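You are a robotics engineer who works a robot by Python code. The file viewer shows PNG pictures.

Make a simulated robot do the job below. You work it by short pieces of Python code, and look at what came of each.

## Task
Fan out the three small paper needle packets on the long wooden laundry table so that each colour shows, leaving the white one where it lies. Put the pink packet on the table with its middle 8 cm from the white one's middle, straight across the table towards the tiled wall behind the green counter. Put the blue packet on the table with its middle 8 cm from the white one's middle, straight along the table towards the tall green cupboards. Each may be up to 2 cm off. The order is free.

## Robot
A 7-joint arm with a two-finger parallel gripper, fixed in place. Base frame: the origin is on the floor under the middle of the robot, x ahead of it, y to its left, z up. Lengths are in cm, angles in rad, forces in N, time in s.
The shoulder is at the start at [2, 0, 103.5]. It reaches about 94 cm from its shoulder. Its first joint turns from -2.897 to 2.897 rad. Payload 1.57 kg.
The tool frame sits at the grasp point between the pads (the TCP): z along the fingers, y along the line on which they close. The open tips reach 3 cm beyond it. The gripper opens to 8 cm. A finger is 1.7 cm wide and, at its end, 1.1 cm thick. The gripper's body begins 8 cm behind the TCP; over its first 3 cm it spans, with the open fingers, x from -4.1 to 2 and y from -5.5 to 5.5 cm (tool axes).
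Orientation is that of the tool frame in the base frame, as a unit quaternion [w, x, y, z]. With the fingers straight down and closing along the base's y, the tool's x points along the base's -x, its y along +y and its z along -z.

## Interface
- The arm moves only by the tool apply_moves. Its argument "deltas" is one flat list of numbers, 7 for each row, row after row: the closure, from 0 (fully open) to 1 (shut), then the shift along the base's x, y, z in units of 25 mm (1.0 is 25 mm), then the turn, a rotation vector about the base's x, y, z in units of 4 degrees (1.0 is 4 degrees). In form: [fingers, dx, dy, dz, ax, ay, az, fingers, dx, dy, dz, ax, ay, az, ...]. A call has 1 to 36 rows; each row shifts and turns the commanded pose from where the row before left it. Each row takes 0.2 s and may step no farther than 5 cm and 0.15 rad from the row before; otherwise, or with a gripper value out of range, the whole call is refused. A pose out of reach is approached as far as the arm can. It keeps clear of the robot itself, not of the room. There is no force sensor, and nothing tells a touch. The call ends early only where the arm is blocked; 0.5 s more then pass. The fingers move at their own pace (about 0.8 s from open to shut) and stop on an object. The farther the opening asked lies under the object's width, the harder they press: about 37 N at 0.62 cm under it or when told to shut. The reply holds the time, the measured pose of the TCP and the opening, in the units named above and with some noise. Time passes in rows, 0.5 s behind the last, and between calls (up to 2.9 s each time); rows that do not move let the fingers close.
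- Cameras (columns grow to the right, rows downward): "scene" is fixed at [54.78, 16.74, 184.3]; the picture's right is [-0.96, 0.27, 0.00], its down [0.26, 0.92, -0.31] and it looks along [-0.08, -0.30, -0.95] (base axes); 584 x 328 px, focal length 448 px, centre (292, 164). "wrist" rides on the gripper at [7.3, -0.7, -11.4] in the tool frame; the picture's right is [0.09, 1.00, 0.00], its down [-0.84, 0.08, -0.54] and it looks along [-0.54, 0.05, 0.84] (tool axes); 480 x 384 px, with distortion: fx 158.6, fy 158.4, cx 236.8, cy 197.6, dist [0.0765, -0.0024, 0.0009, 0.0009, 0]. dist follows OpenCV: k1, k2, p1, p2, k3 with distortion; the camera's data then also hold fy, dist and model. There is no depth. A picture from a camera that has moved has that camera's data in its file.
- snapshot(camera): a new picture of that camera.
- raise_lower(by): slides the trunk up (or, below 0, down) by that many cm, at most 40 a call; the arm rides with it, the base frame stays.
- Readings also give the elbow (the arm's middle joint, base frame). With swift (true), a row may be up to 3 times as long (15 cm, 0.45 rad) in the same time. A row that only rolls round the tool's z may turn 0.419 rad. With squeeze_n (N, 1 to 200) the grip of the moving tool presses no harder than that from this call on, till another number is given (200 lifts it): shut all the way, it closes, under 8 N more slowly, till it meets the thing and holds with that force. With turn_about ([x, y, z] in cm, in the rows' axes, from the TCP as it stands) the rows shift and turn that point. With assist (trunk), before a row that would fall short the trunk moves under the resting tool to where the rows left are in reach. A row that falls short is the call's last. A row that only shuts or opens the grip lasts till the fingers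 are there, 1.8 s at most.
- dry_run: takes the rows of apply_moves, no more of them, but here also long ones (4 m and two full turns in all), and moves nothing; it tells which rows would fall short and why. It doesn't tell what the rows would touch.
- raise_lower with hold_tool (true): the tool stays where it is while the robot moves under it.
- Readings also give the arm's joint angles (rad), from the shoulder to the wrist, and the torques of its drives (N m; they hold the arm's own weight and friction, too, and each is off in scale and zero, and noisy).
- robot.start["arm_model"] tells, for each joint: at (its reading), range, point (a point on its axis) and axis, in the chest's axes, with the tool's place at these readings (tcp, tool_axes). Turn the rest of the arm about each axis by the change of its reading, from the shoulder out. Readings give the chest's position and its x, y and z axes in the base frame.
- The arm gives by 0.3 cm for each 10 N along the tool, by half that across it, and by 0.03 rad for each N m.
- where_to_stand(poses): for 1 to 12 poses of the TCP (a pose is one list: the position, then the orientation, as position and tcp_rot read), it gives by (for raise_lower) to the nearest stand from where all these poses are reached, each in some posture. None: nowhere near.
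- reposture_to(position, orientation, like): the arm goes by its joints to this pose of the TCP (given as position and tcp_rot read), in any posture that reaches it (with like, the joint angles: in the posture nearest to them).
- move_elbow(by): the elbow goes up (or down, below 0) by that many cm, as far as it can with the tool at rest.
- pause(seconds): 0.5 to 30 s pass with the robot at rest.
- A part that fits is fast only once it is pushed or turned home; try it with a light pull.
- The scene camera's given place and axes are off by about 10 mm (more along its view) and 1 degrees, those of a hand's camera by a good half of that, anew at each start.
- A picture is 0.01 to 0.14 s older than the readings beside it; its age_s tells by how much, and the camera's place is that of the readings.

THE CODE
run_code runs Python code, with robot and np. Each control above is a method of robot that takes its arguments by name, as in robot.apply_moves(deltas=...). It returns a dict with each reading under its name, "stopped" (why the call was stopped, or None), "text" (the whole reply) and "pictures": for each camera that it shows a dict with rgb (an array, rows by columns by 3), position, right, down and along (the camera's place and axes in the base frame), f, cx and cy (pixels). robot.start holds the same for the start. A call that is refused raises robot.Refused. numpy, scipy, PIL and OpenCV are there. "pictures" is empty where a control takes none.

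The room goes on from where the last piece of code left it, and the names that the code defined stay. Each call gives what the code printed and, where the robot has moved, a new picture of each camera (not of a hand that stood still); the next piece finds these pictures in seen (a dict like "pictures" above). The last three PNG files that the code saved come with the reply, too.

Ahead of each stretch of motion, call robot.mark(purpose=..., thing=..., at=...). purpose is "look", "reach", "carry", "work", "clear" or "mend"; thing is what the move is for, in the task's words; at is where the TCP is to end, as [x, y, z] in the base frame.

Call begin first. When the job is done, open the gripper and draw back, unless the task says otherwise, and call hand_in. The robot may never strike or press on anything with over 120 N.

Request:
begin()

```text
The code runs in /workdir/runs/start0.
time_s: 0.0
position: [29.46, -28.97, 110.36]
tcp_rot: [0.0, 0.001, 1.0, 0.0]
finger_gap: 8.0
joint angles: [0.661, 0.049, -0.159, 1.812, 0.009, 1.281, -0.822]
joint torques: [0.22, -8.66, 0.36, -7.37, 0.0, 0.05, -0.04]
elbow: [5.87, -3.8, 139.36]
trunk travel left (down, up): [-5.0, 6.5]
chest position: [0.06, -0.01, 103.52]
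chest axes: [[1.0, 0.0004, 0.0], [-0.0004, 1.0, 0.0], [0.0, 0.0, 1.0]]
at 0 s; pictures: scene, wrist
```

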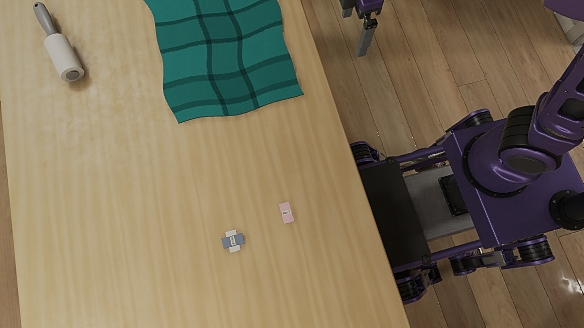

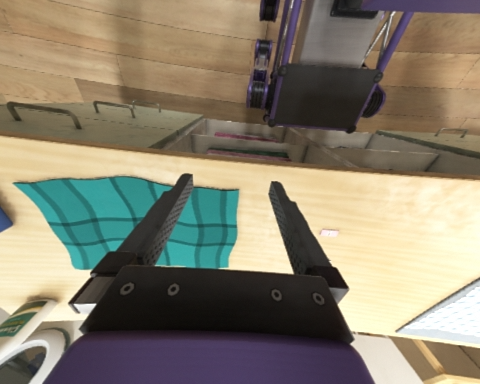

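```python
from PIL import Image
import cv2
s=robot.start
print({k:v for k,v in s.items() if k not in('pictures','text')})
for n,p in s['pictures'].items():
    print(n,{k:v for k,v in p.items() if k!='rgb'})
sc=s['pictures']['scene']['rgb']; wr=s['pictures']['wrist']['rgb']
Image.fromarray(sc).resize((1752,984),Image.LANCZOS).save('a.png')
Image.fromarray(sc[190:270,205:315]).resize((1320,960),Image.BICUBIC).save('b.png')
Image.fromarray(wr).resize((1440,1152),Image.LANCZOS).save('c.png')
```

```text
{'stopped': None, 'time_s': 0.0, 'position': [29.46, -28.97, 110.36], 'tcp_rot': [0.0, 0.001, 1.0, 0.0], 'finger_gap': 8.0, 'joint angles': [0.661, 0.049, -0.159, 1.812, 0.009, 1.281, -0.822], 'joint torques': [0.22, -8.66, 0.36, -7.37, 0.0, 0.05, -0.04], 'elbow': [5.87, -3.8, 139.36], 'trunk travel left (down, up)': [-5.0, 6.5], 'chest position': [0.06, -0.01, 103.52], 'chest axes': [[1.0, 0.0004, 0.0], [-0.0004, 1.0, 0.0], [0.0, 0.0, 1.0]], 'arm_model': {'at': [0.66096, 0.04939, -0.15848, 1.81148, 0.00803, 1.28125, -0.82188], 'range': [[-2.86234, 2.86234], [-1.46608, 2.05949], [-2.56563, 2.56563], [0.03491, 2.56563], [-2.86234, 2.86234], [-2.00713, 2.00713], [-3.00197, 3.00197]], 'point': [[2.0, 0.0, -15.0], [2.0, 0.0, 0.0], [2.42, -0.33, 10.79], [5.86, -3.72, 35.78], [13.89, -12.31, 36.03], [29.43, -29.01, 29.24], [29.43, -29.01, 22.24]], 'axis': [[0.0, 0.0, -1.0], [0.6138, 0.7895, 0.0], [0.039, -0.0303, 0.9988], [0.7306, 0.6828, -0.0078], [0.6528, -0.7017, -0.2855], [0.7322, 0.6811, -0.0001], [0.0, -0.0001, -1.0]], 'slides': [False, False, False, False, False, False, False], 'tcp': [29.43, -29.01, 6.74], 'tool_axes': [[-1.0, -0.0004, 0.0], [-0.0004, 1.0, -0.0001], [0.0, -0.0001, -1.0]]}}
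scene {'position': array([ 54.78,  16.74, 184.3 ]), 'right': array([-0.9633,  0.2685,  0.    ]), 'down': array([ 0.2555,  0.9166, -0.3074]), 'along': array([-0.0825, -0.2961, -0.9516]), 'f': 448.4, 'cx': 292.0, 'cy': 164.0, 'age_s': 0.043}
wrist {'position': array([ 22.11, -29.63, 121.62]), 'right': array([-9.230e-02,  9.958e-01,  3.000e-04]), 'down': array([0.8366, 0.0773, 0.5425]), 'along': array([ 0.5401,  0.0504, -0.8401]), 'f': 158.6, 'cx': 236.8, 'cy': 197.6, 'fy': 158.4, 'dist': array([ 0.0765, -0.0024,  0.0009,  0.0009,  0.    ]), 'model': 'radial', 'age_s': 0.035}
at 0 s; pictures: a.png, b.png, c.png
```

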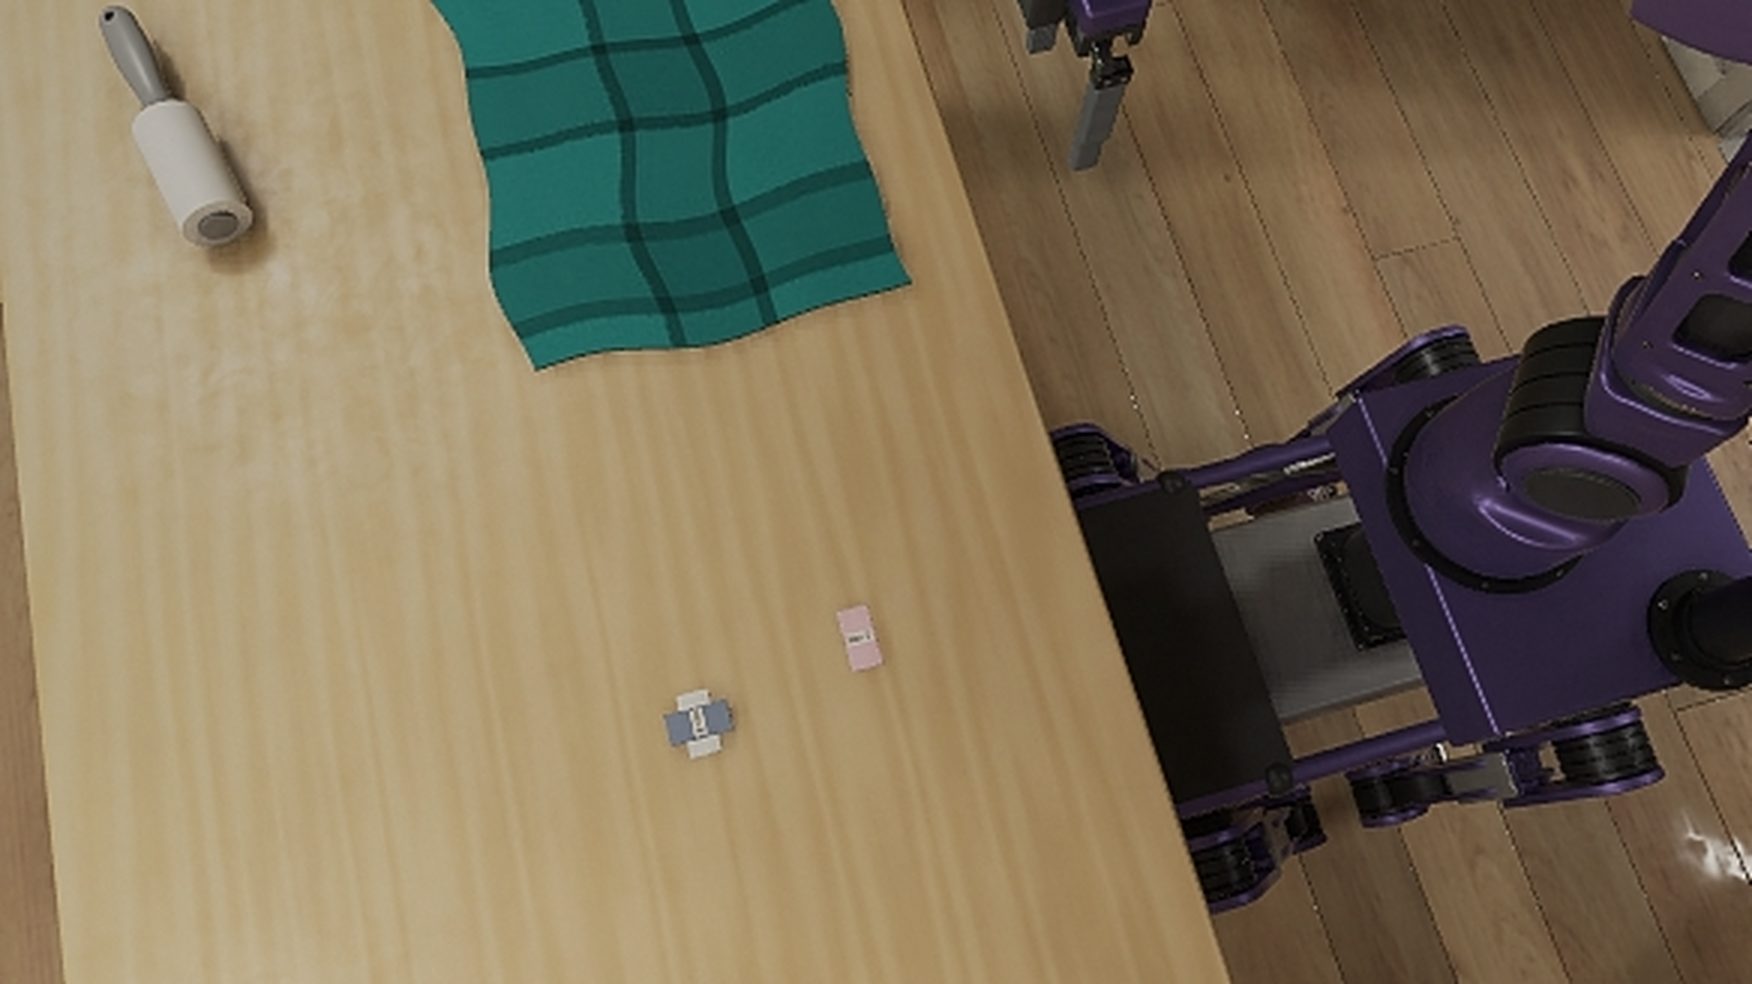

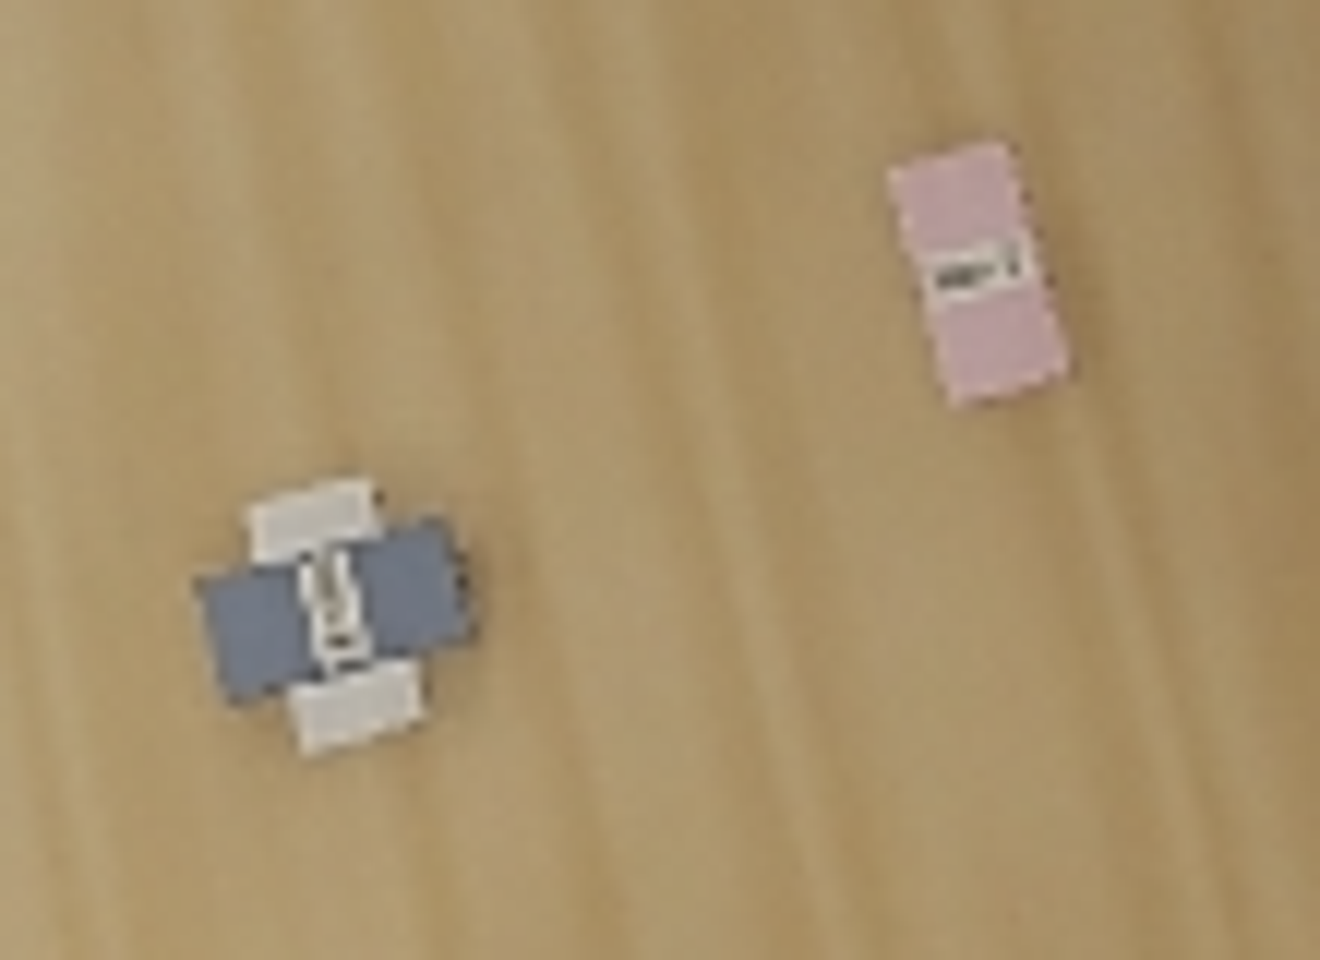

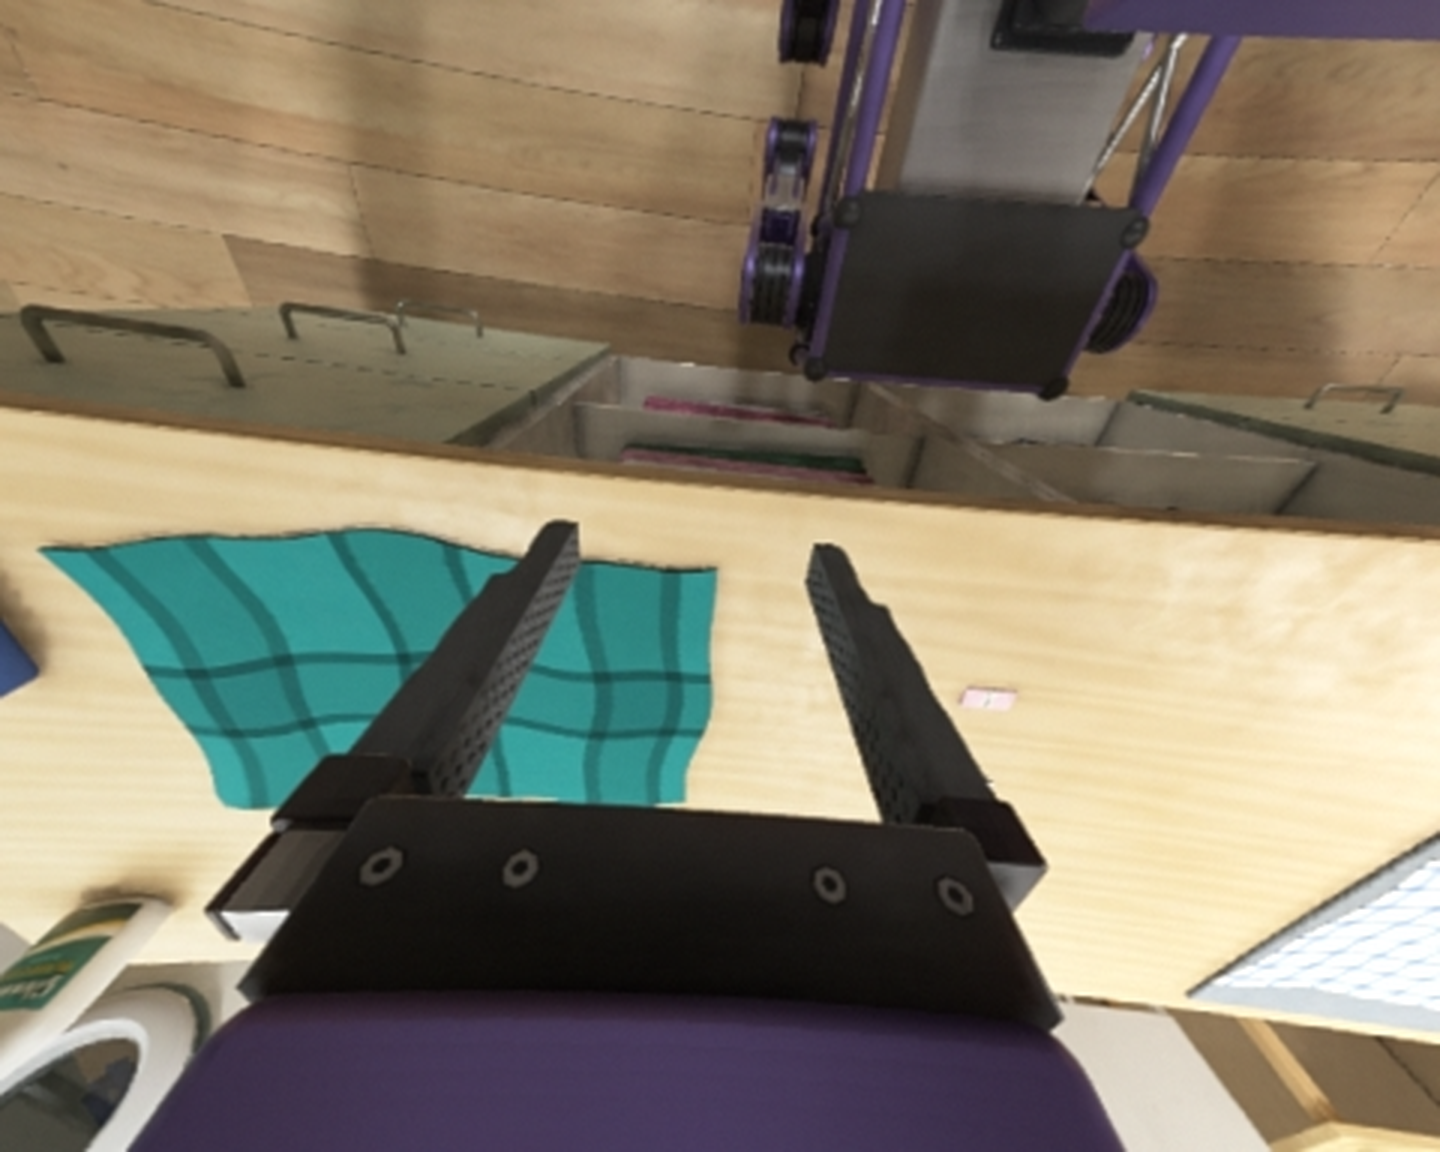

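```python
from scipy.spatial.transform import Rotation as Rot
def ray(p,u,v):
    if 'dist' in p:
        K=np.array([[p['f'],0,p['cx']],[0,p['fy'],p['cy']],[0,0,1.]])
        x,y=cv2.undistortPointsIter(np.array([[[u,v]]],float),K,np.array(p['dist'],float),None,None,(3,100,1e-9))[0,0]
    else:
        x,y=(u-p['cx'])/p['f'],(v-p['cy'])/p['f']
    d=np.array(p['right'])*x+np.array(p['down'])*y+np.array(p['along'])
    return np.array(p['position'],float),d/np.linalg.norm(d)
def onz(p,u,v,z):
    o,d=ray(p,u,v); return o+d*(z-o[2])/d[2]
def tri(rs):
    A=sum(np.eye(3)-np.outer(d,d) for o,d in rs); b=sum((np.eye(3)-np.outer(d,d))@o for o,d in rs)
    X=np.linalg.solve(A,b); return X,[np.linalg.norm(np.cross(X-o,d)) for o,d in rs]
def proj(p,X):
    X=np.atleast_2d(X)-np.array(p['position']); c=np.stack([X@np.array(p[k]) for k in('right','down','along')],1)
    K=np.array([[p['f'],0,p['cx']],[0,p.get('fy',p['f']),p['cy']],[0,0,1.]])
    return cv2.projectPoints(c,np.zeros(3),np.zeros(3),K,np.array(p.get('dist',np.zeros(5)),float))[0][:,0]
np.set_printoptions(precision=2,suppress=True,linewidth=150)
S0=s['pictures']['scene'];W0=s['pictures']['wrist']
print('pink',tri([ray(S0,286.6,212.7),ray(W0,329.5,233)]))
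print('cloth near',tri([ray(S0,303.7,94.3),ray(W0,239,190)]))
print('cloth far',tri([ray(S0,179,123.3),ray(W0,228.5,267.3)]))
for z in (80,85,90):
    print(z,'pink',onz(S0,286.6,212.7,z),'white',onz(S0,233,241.3,z),'edge',onz(S0,301,0,z),onz(S0,409.5,327,z),'far',onz(S0,0,100,z),onz(S0,21.5,327,z))
Image.fromarray(wr[270:384,0:130]).resize((1040,912),Image.LANCZOS).save('a.png')
Image.fromarray(wr[270:384,340:480]).resize((1120,912),Image.LANCZOS).save('b.png')
Image.fromarray(sc[0:100,484:584]).resize((900,900),Image.LANCZOS).save('c.png')
```

```text
pink (array([50.77, -2.36, 90.56]), [np.float64(0.13267628658155473), np.float64(0.13267628658154976)])
cloth near (array([ 39.59, -27.57,  91.36]), [np.float64(0.07454632497699862), np.float64(0.07454632497701154)])
cloth far (array([ 68.54, -28.2 ,  90.84]), [np.float64(0.27070376376098715), np.float64(0.27070376376098737)])
80 pink [50.21 -4.41 80.  ] white [63.95 -1.26 80.  ] edge [ 30.51 -61.06  80.  ] [31.04 27.28 80.  ] far [113.19 -52.41  80.  ] [112.8    4.49  80.  ]
85 pink [50.43 -3.4  85.  ] white [63.51 -0.4  85.  ] edge [ 31.67 -57.33  85.  ] [32.18 26.77 85.  ] far [110.39 -49.09  85.  ] [110.02   5.08  85.  ]
90 pink [50.65 -2.39 90.  ] white [63.07  0.46 90.  ] edge [ 32.84 -53.6   90.  ] [33.31 26.27 90.  ] far [107.59 -45.78  90.  ] [107.24   5.67  90.  ]
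at 0 s; pictures: a.png, b.png, c.png
```

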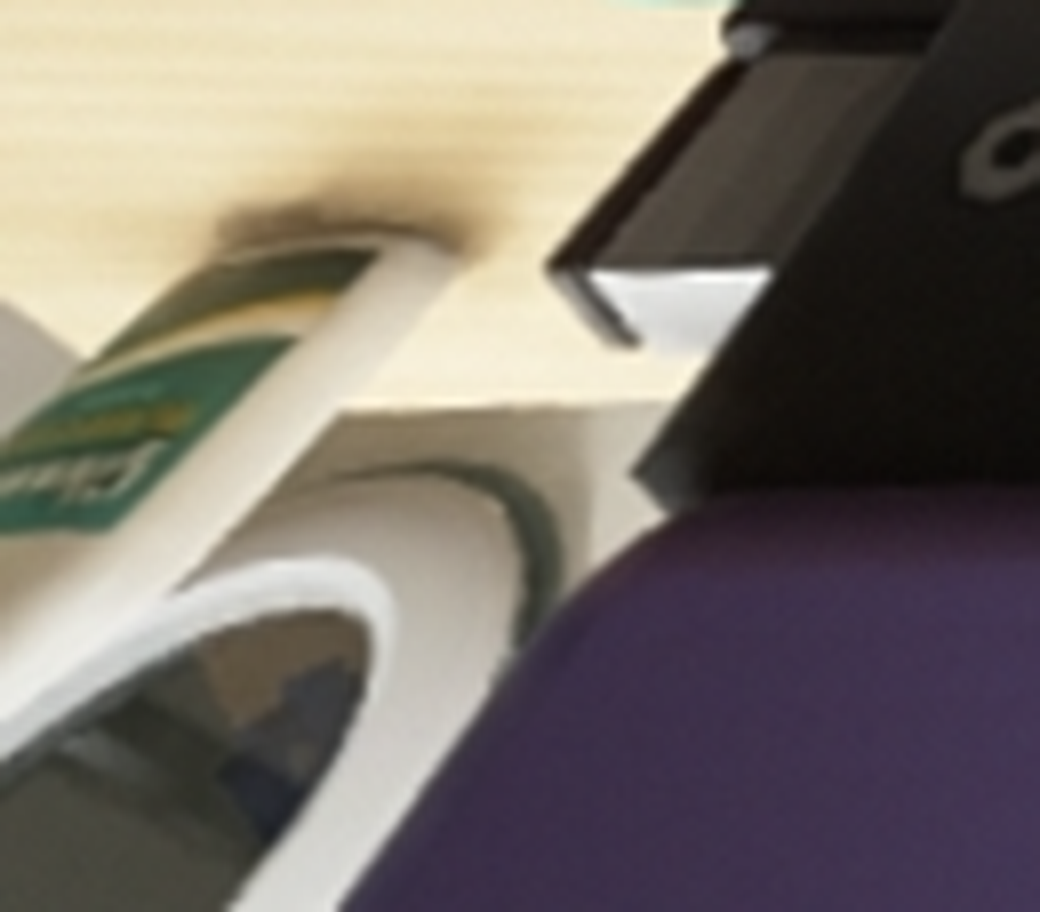

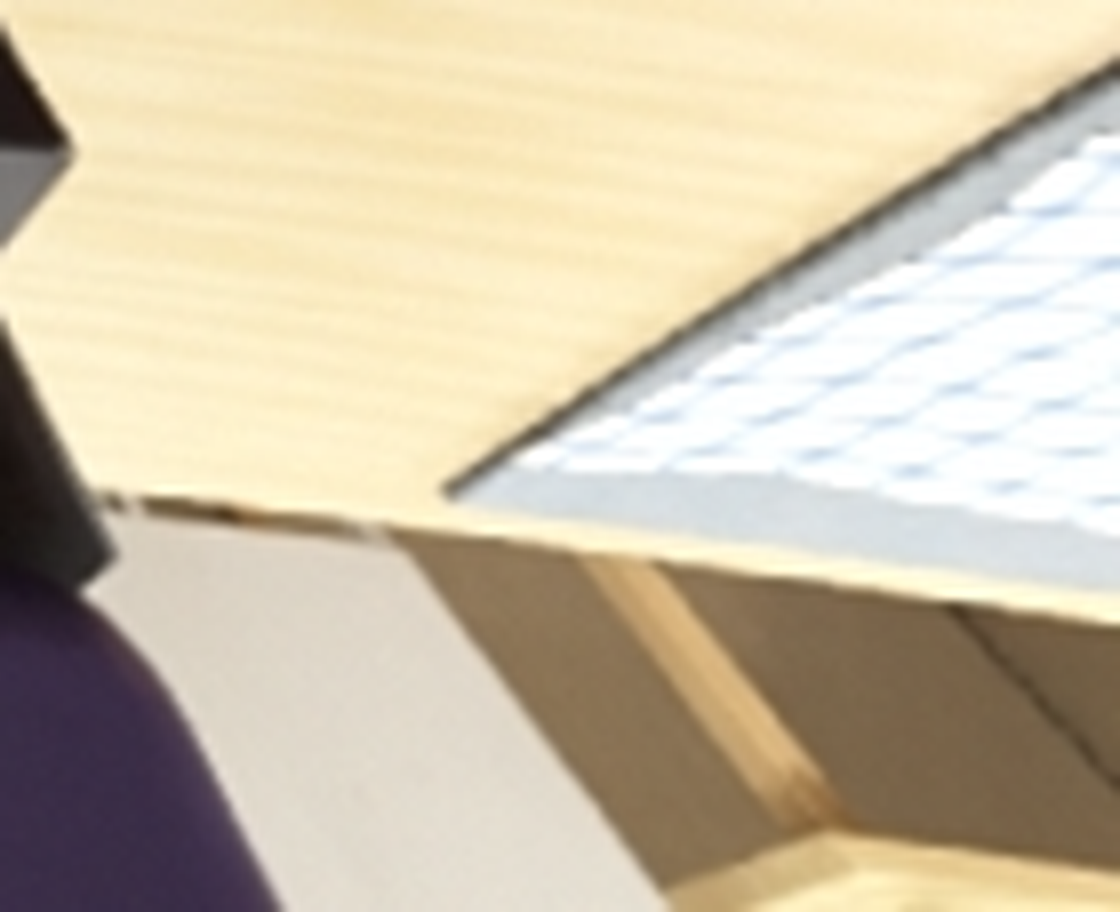

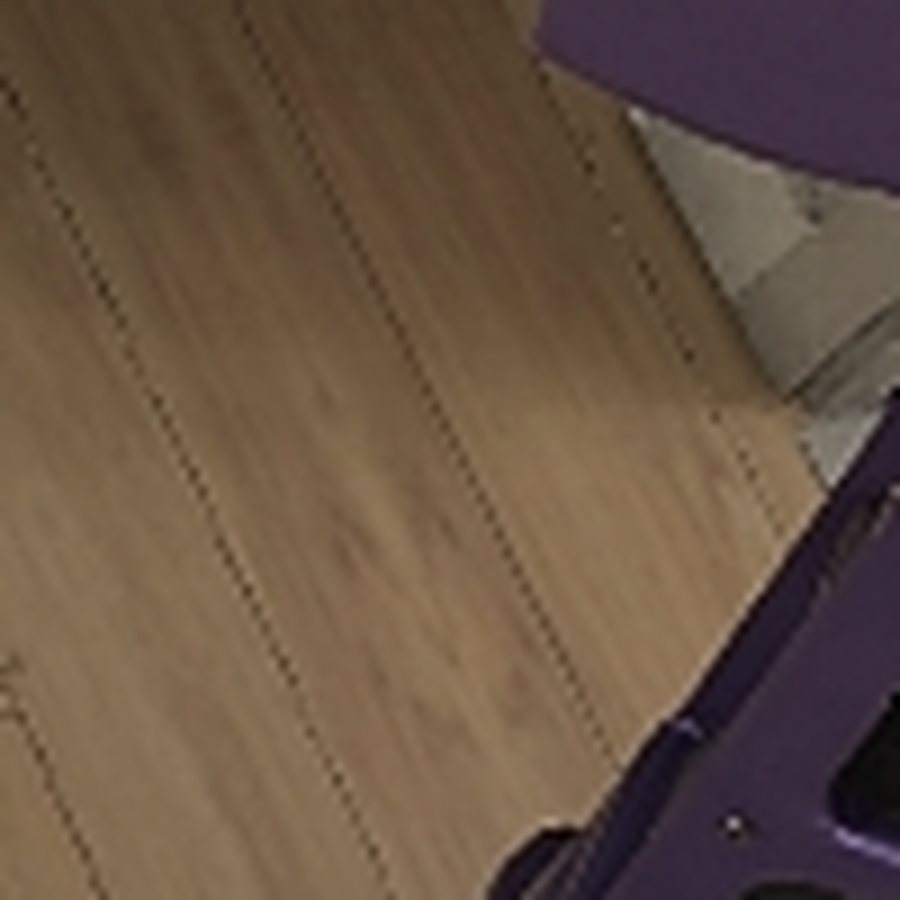

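```python
R0=Rot.from_matrix(np.array([[-1,0,0],[0,1,0],[0,0,-1.]]))
def ori(yaw,tilt=0): return Rot.from_euler('z',yaw,degrees=True)*Rot.from_euler('y',-tilt,degrees=True)*R0
def quat(R): q=R.as_quat(); return [q[3],q[0],q[1],q[2]]
def fromq(q): return Rot.from_quat([q[1],q[2],q[3],q[0]])
cur=dict(p=np.array([29.46,-28.99,110.3]),yaw=0.,tilt=0.,gap=8.)
def rows_from(states,start=None):
    st=start or cur; p=st['p'];R=ori(st['yaw'],st['tilt']);out=[]
    for q in states:
        R2=ori(q['yaw'],q['tilt'])
        out+= [float(1-q['gap']/8)]+list((q['p']-p)/2.5)+list((R2*R.inv()).as_rotvec(degrees=True)/4)
        p=q['p'];R=R2
    return [float(x) for x in out]
def ease(t): return 0.5*t+0.5*(t*t*(3-2*t))
def seg(a,b,n):
    return [dict(p=a['p']+(b['p']-a['p'])*e,**{k:a[k]+(b[k]-a[k])*e for k in('yaw','tilt','gap')}) for e in [ease((i+1)/n) for i in range(n)]]
def St(p,yaw,tilt=0,gap=8.): return dict(p=np.array(p,float),yaw=float(yaw),tilt=float(tilt),gap=float(gap))
log=[]
def go(states,**kw):
    global cur
    r=robot.apply_moves(deltas=rows_from(states),**kw)
    cur=dict(states[-1]); log.append(r)
    print(r['text']); print('cmd',cur)
    return r
def chk(rows):
    a=np.array(rows).reshape(-1,7); print(len(a),'rows, max step',np.linalg.norm(a[:,1:4],axis=1).max()*2.5,'max turn',np.radians(np.linalg.norm(a[:,4:],axis=1).max()*4))
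A=St([46,-16,113],50,40); B=St([57,-5,110],90,40); C=St([63,0.6,103],90,0)
sA=seg(cur,A,10); 
rows=rows_from(sA+seg(A,B,6)+seg(B,C,7)); chk(rows)
print(robot.dry_run(deltas=rows)['text'])
```

```text
23 rows, max step 3.227273605468582 max turn 0.14221201312546422
every row is in reach
at 0 s; pictures: scene, wrist
```

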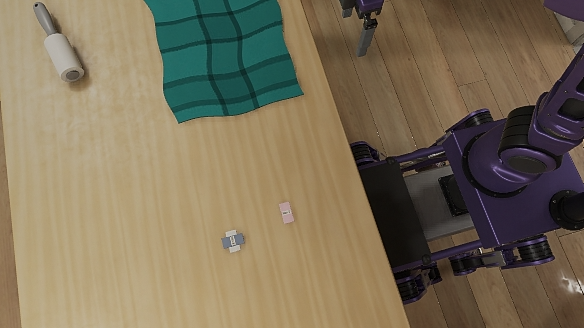

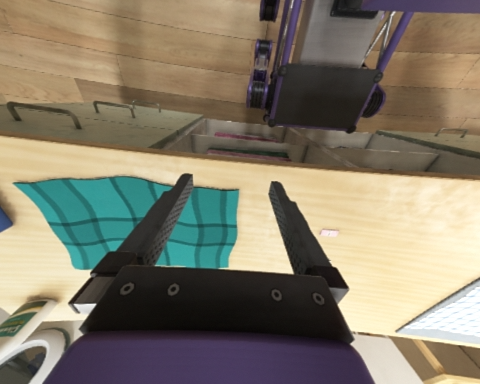

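```python
robot.mark(purpose="look",thing="the tiled wall and the tall green cupboards, on the way to the blue packet",at=[46,-16,113])
r=go(sA)
PA=r['pictures']
Image.fromarray(PA['wrist']['rgb'][::-1,::-1]).resize((1440,1152),Image.LANCZOS).save('a.png')
```

```text
time_s: 2.4
position: [46.09, -15.93, 113.05]
tcp_rot: [0.309, -0.399, 0.851, 0.146]
finger_gap: 8.0
joint angles: [0.611, 0.176, -0.058, 1.728, 0.74, 1.304, -1.77]
joint torques: [0.77, -11.23, 0.59, -7.09, 0.69, 0.21, -0.09]
elbow: [9.83, -5.59, 138.47]
joints allow a turn about the tool's z of: [4.712, -1.222]
trunk travel left (down, up): [-5.0, 6.5]
chest position: [0.06, -0.01, 103.52]
chest axes: [[1.0, 0.0, -0.0001], [0.0, 1.0, 0.0001], [0.0001, -0.0001, 1.0]]
cmd {'p': array([ 46., -16., 113.]), 'yaw': 50.0, 'tilt': 40.0, 'gap': 8.0}
Traceback (most recent call last):
  File "code4", line 5, in <module>
    Image.fromarray(PA['wrist']['rgb'][::-1,::-1]).resize((1440,1152),Image.LANCZOS).save('a.png')
                    ~~^^^^^^^^^
KeyError: 'wrist'
at 2 s; pictures: scene, wrist
```

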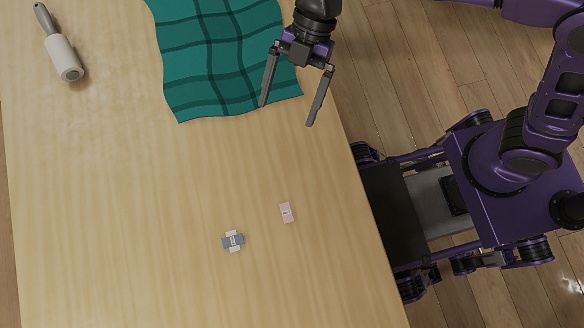

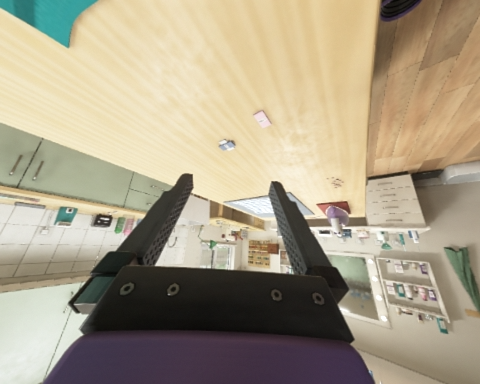

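```python
PA=dict(seen)
print({k:v for k,v in PA['wrist'].items() if k!='rgb'})
Image.fromarray(PA['wrist']['rgb'][::-1,::-1]).resize((1680,1344),Image.LANCZOS).save('a.png')
for uv in [(20,240),(60,240),(120,240),(30,160),(30,330),(260,255),(400,200),(400,290),(470,280)]:
    o,d=ray(PA['wrist'],*uv); print(uv,'az',np.degrees(np.arctan2(d[1],d[0])).round(),'el',np.degrees(np.arcsin(d[2])).round())
```

```text
{'position': array([ 38.24, -26.23, 117.06]), 'right': array([-0.81,  0.58, -0.06]), 'down': array([0.13, 0.27, 0.95]), 'along': array([ 0.57,  0.77, -0.3 ]), 'f': 158.6, 'cx': 236.8, 'cy': 197.6, 'fy': 158.4, 'dist': array([ 0.08, -0.  ,  0.  ,  0.  ,  0.  ]), 'model': 'radial', 'age_s': 0.035}
(20, 240) az 4.0 el 0.0
(60, 240) az 9.0 el -0.0
(120, 240) az 20.0 el -0.0
(30, 160) az 1.0 el -16.0
(30, 330) az 10.0 el 16.0
(260, 255) az 62.0 el 2.0
(400, 200) az 99.0 el -14.0
(400, 290) az 95.0 el 6.0
(470, 280) az 104.0 el 2.0
at 2 s; pictures: a.png
```

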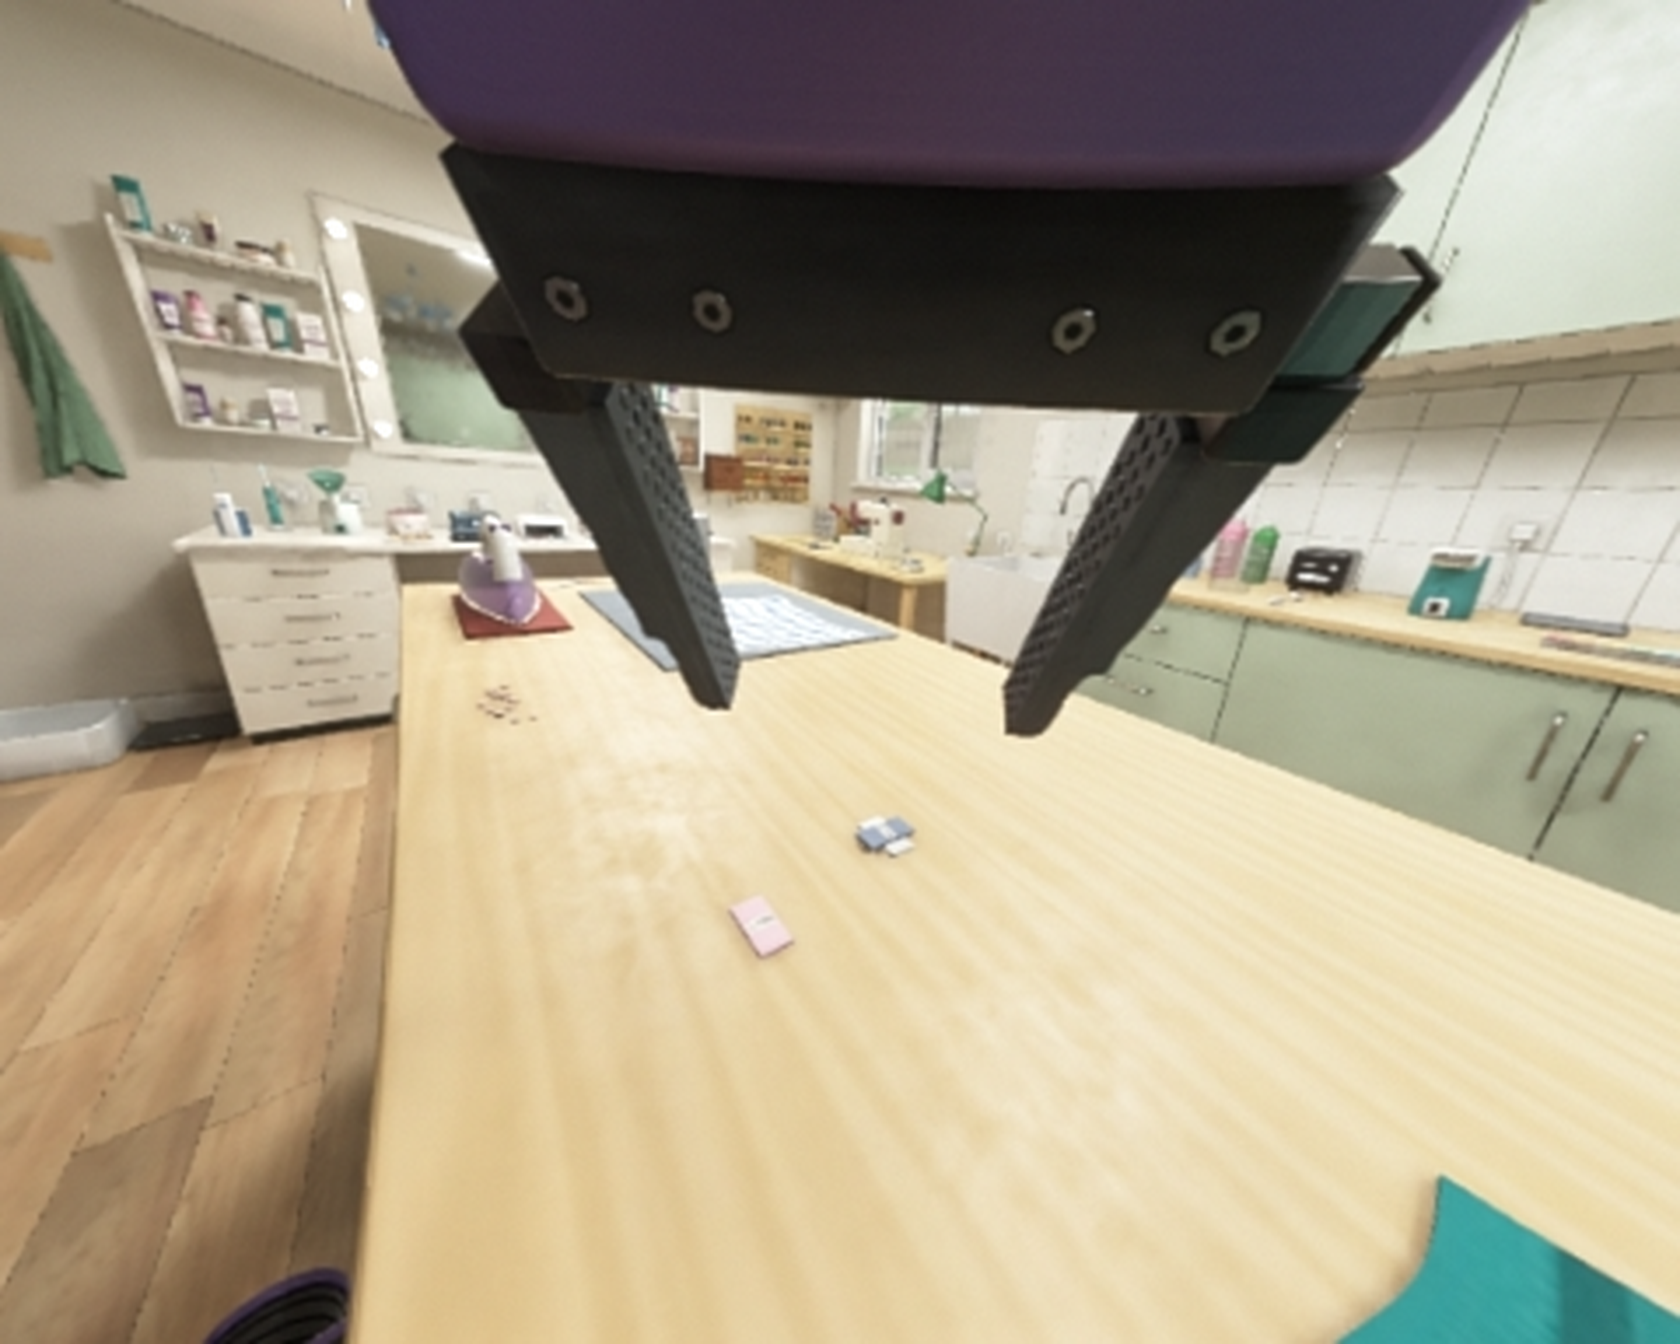

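```python
WA=PA['wrist']
Image.fromarray(WA['rgb'][235:335,310:410][::-1,::-1]).resize((1000,1000),Image.BICUBIC).save('a.png')
Image.fromarray(WA['rgb'][100:160,210:280]).resize((1400,1200),Image.BICUBIC).save('b.png')
def sp(x,y): return (205+(x+.5)/12-.5,190+(y+.5)/12-.5)
cor=dict(pink=[(886,168),(1005,138),(1073,376),(951,410)],blue=[(192,579),(446,514),(481,640),(229,709)],white=[(244,510),(370,475),(428,718),(304,757)])
for k,c in cor.items():
    P=np.array([onz(S0,*sp(*q),90.9) for q in c]); e=np.roll(P,-1,0)-P
    print(k,P.mean(0),np.linalg.norm(e,axis=1),np.degrees(np.arctan2(e[:,1],e[:,0])))
print(tri([ray(S0,*sp(979,273)),ray(W0,329.2,232.6),ray(WA,262,118.7)]))
print(tri([ray(S0,*sp(337,610)),ray(WA,226.5,145.5)]))
```

```text
pink [50.77 -2.33 90.9 ] [2.18 4.43 2.22 4.48] [178.9   90.16   0.13 -90.35]
blue [63.02  0.41 90.9 ] [4.5  2.28 4.45 2.35] [178.92  91.74  -0.22 -87.09]
white [63.05  0.48 90.9 ] [2.25 4.35 2.2  4.42] [-179.83   89.89    1.9   -89.48]
(array([50.85, -2.32, 90.94]), [np.float64(0.08701021568858605), np.float64(0.4619589551577734), np.float64(0.48483348896694767)])
(array([62.86,  0.61, 91.67]), [np.float64(0.10679486765323144), np.float64(0.10679486765323365)])
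at 2 s; pictures: a.png, b.png
```

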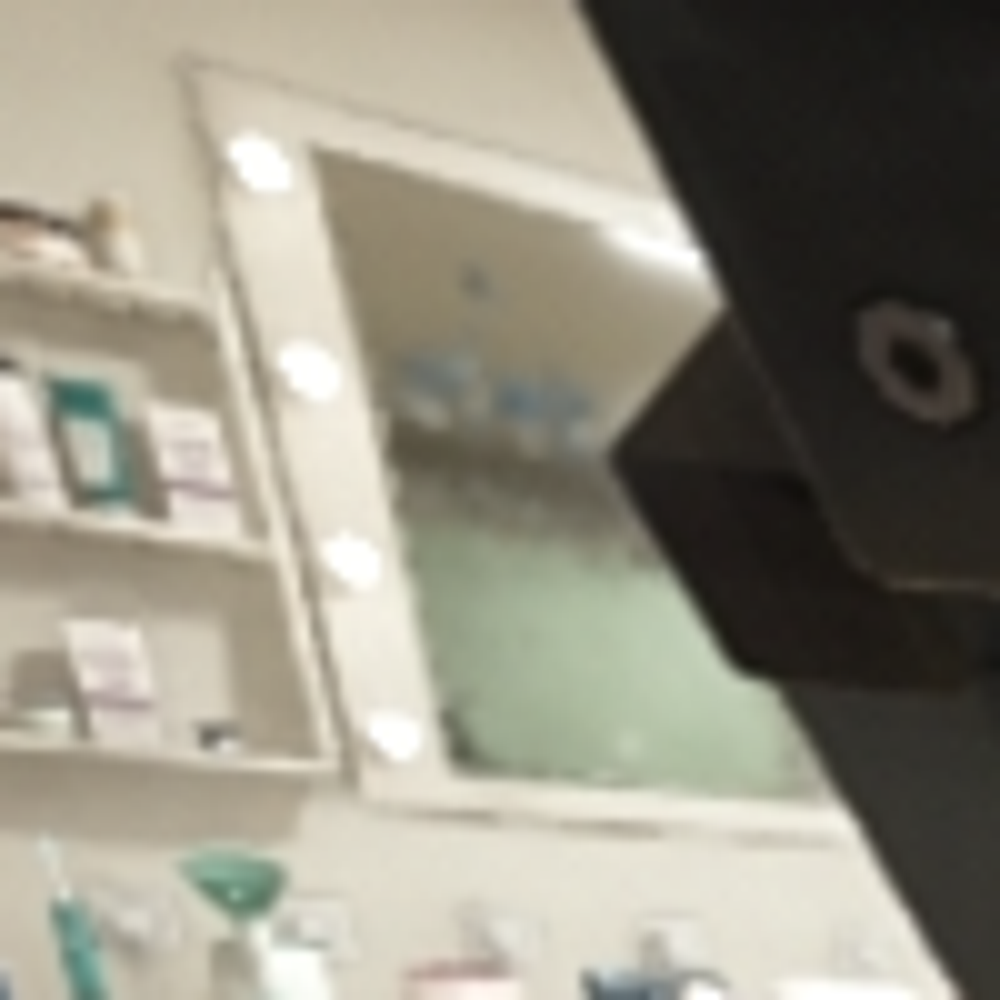

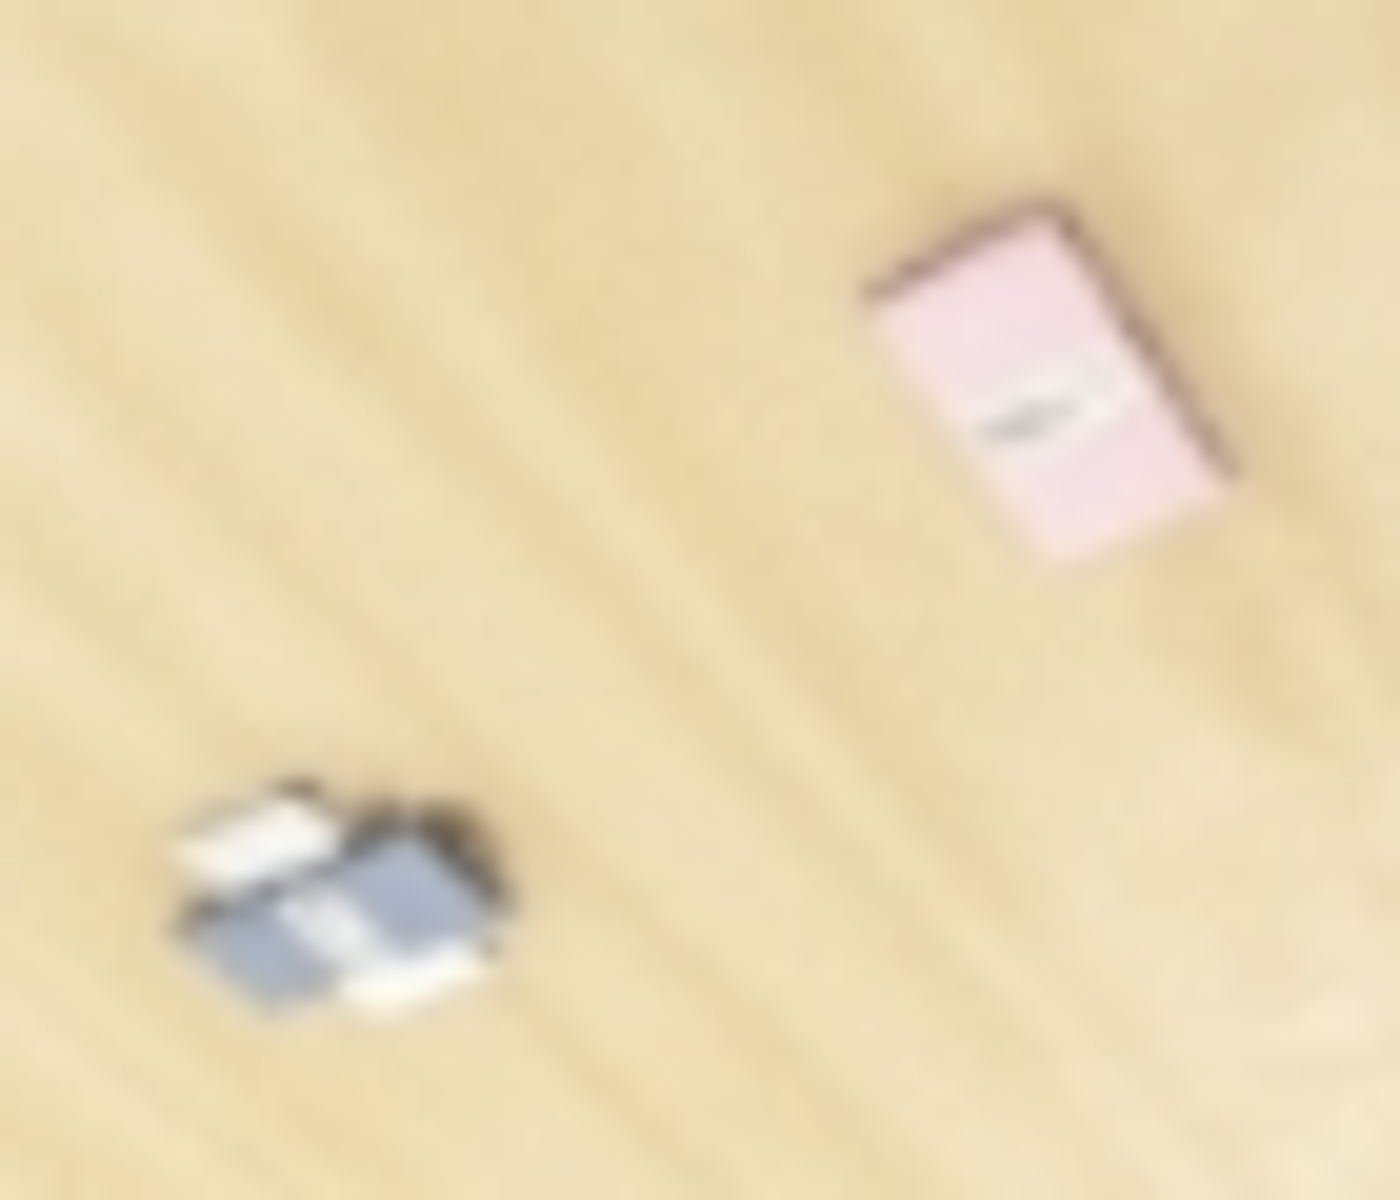

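```python
robot.mark(purpose="reach",thing="the blue packet",at=[63,0.5,101])
st=seg(cur,St([63,0.5,101],90,0,6.4),9); chk(rows_from(st))
r=go(st)
```

```text
9 rows, max step 3.6793016302163 max turn 0.13676076249481112
time_s: 5.0
position: [63.12, 0.56, 100.89]
tcp_rot: [0.0, 0.708, -0.707, 0.0]
finger_gap: 6.41
joint angles: [0.012, 0.71, 0.037, 1.107, -0.026, 1.323, -1.55]
joint torques: [0.19, -18.02, 0.54, -7.53, -0.03, 0.06, -0.02]
elbow: [28.16, -0.07, 128.44]
joints allow a turn about the tool's z of: [5.061, -1.571]
trunk travel left (down, up): [-5.0, 6.5]
chest position: [0.06, -0.01, 103.52]
chest axes: [[1.0, 0.0, 0.0], [0.0, 1.0, 0.0], [0.0, 0.0, 1.0]]
cmd {'p': array([ 63. ,   0.5, 101. ]), 'yaw': 90.0, 'tilt': 0.0, 'gap': 6.4}
at 5 s; pictures: scene, wrist
```

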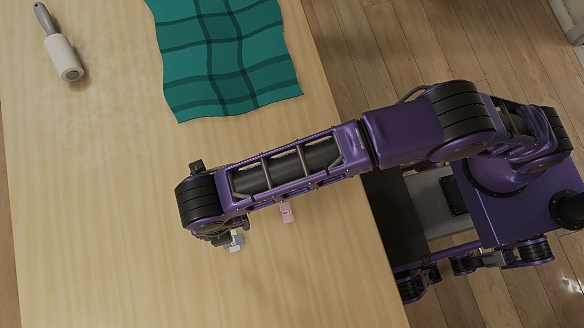

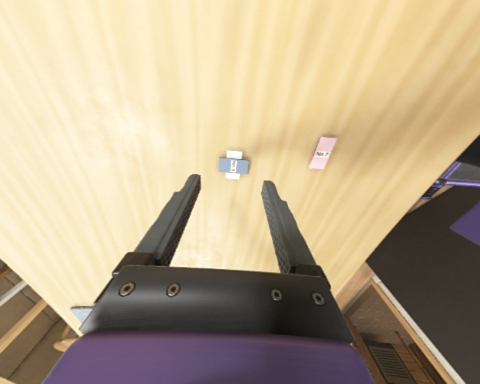

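```python
def grab(cam,n=5):
    rs=[robot.snapshot(camera=cam) for _ in range(n)]
    ps=[x['pictures'][cam] for x in rs]
    p=dict(ps[0]); p['rgb']=np.mean([q['rgb'] for q in ps],0).round().astype(np.uint8)
    for k in('position','right','down','along'): p[k]=np.mean([q[k] for q in ps],0)
    if 'position' in rs[0]:
        p['tcp']=np.mean([x['position'] for x in rs],0); p['rot']=rs[0]['tcp_rot']; p['gap']=np.mean([x['finger_gap'] for x in rs])
        p['tau']=np.mean([x['joint torques'] for x in rs],0)
    return p
def crop(p,u0,v0,w,h,k,name,marks=None):
    im=np.array(Image.fromarray(p['rgb'][v0:v0+h,u0:u0+w]).resize((w*k,h*k),Image.BICUBIC))
    if marks is not None:
        for u,v in marks: cv2.drawMarker(im,(int(round((u-u0+.5)*k-.5)),int(round((v-v0+.5)*k-.5))),(255,0,0),cv2.MARKER_CROSS,12,1)
    Image.fromarray(im).save(name)
WB=grab('wrist'); print({k:v for k,v in WB.items() if k!='rgb'})
crop(WB,180,135,110,80,14,'a.png'); crop(WB,295,125,55,55,20,'b.png'); crop(W0,175,165,120,50,12,'c.png')
```

```text
{'position': array([ 63.76,  -6.8 , 112.32]), 'right': array([-1.  , -0.09, -0.  ]), 'down': array([-0.08,  0.84,  0.54]), 'along': array([-0.05,  0.54, -0.84]), 'f': 158.6, 'cx': 236.8, 'cy': 197.6, 'fy': 158.4, 'dist': array([ 0.08, -0.  ,  0.  ,  0.  ,  0.  ]), 'model': 'radial', 'age_s': 0.045}
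at 5 s; pictures: a.png, b.png, c.png
```

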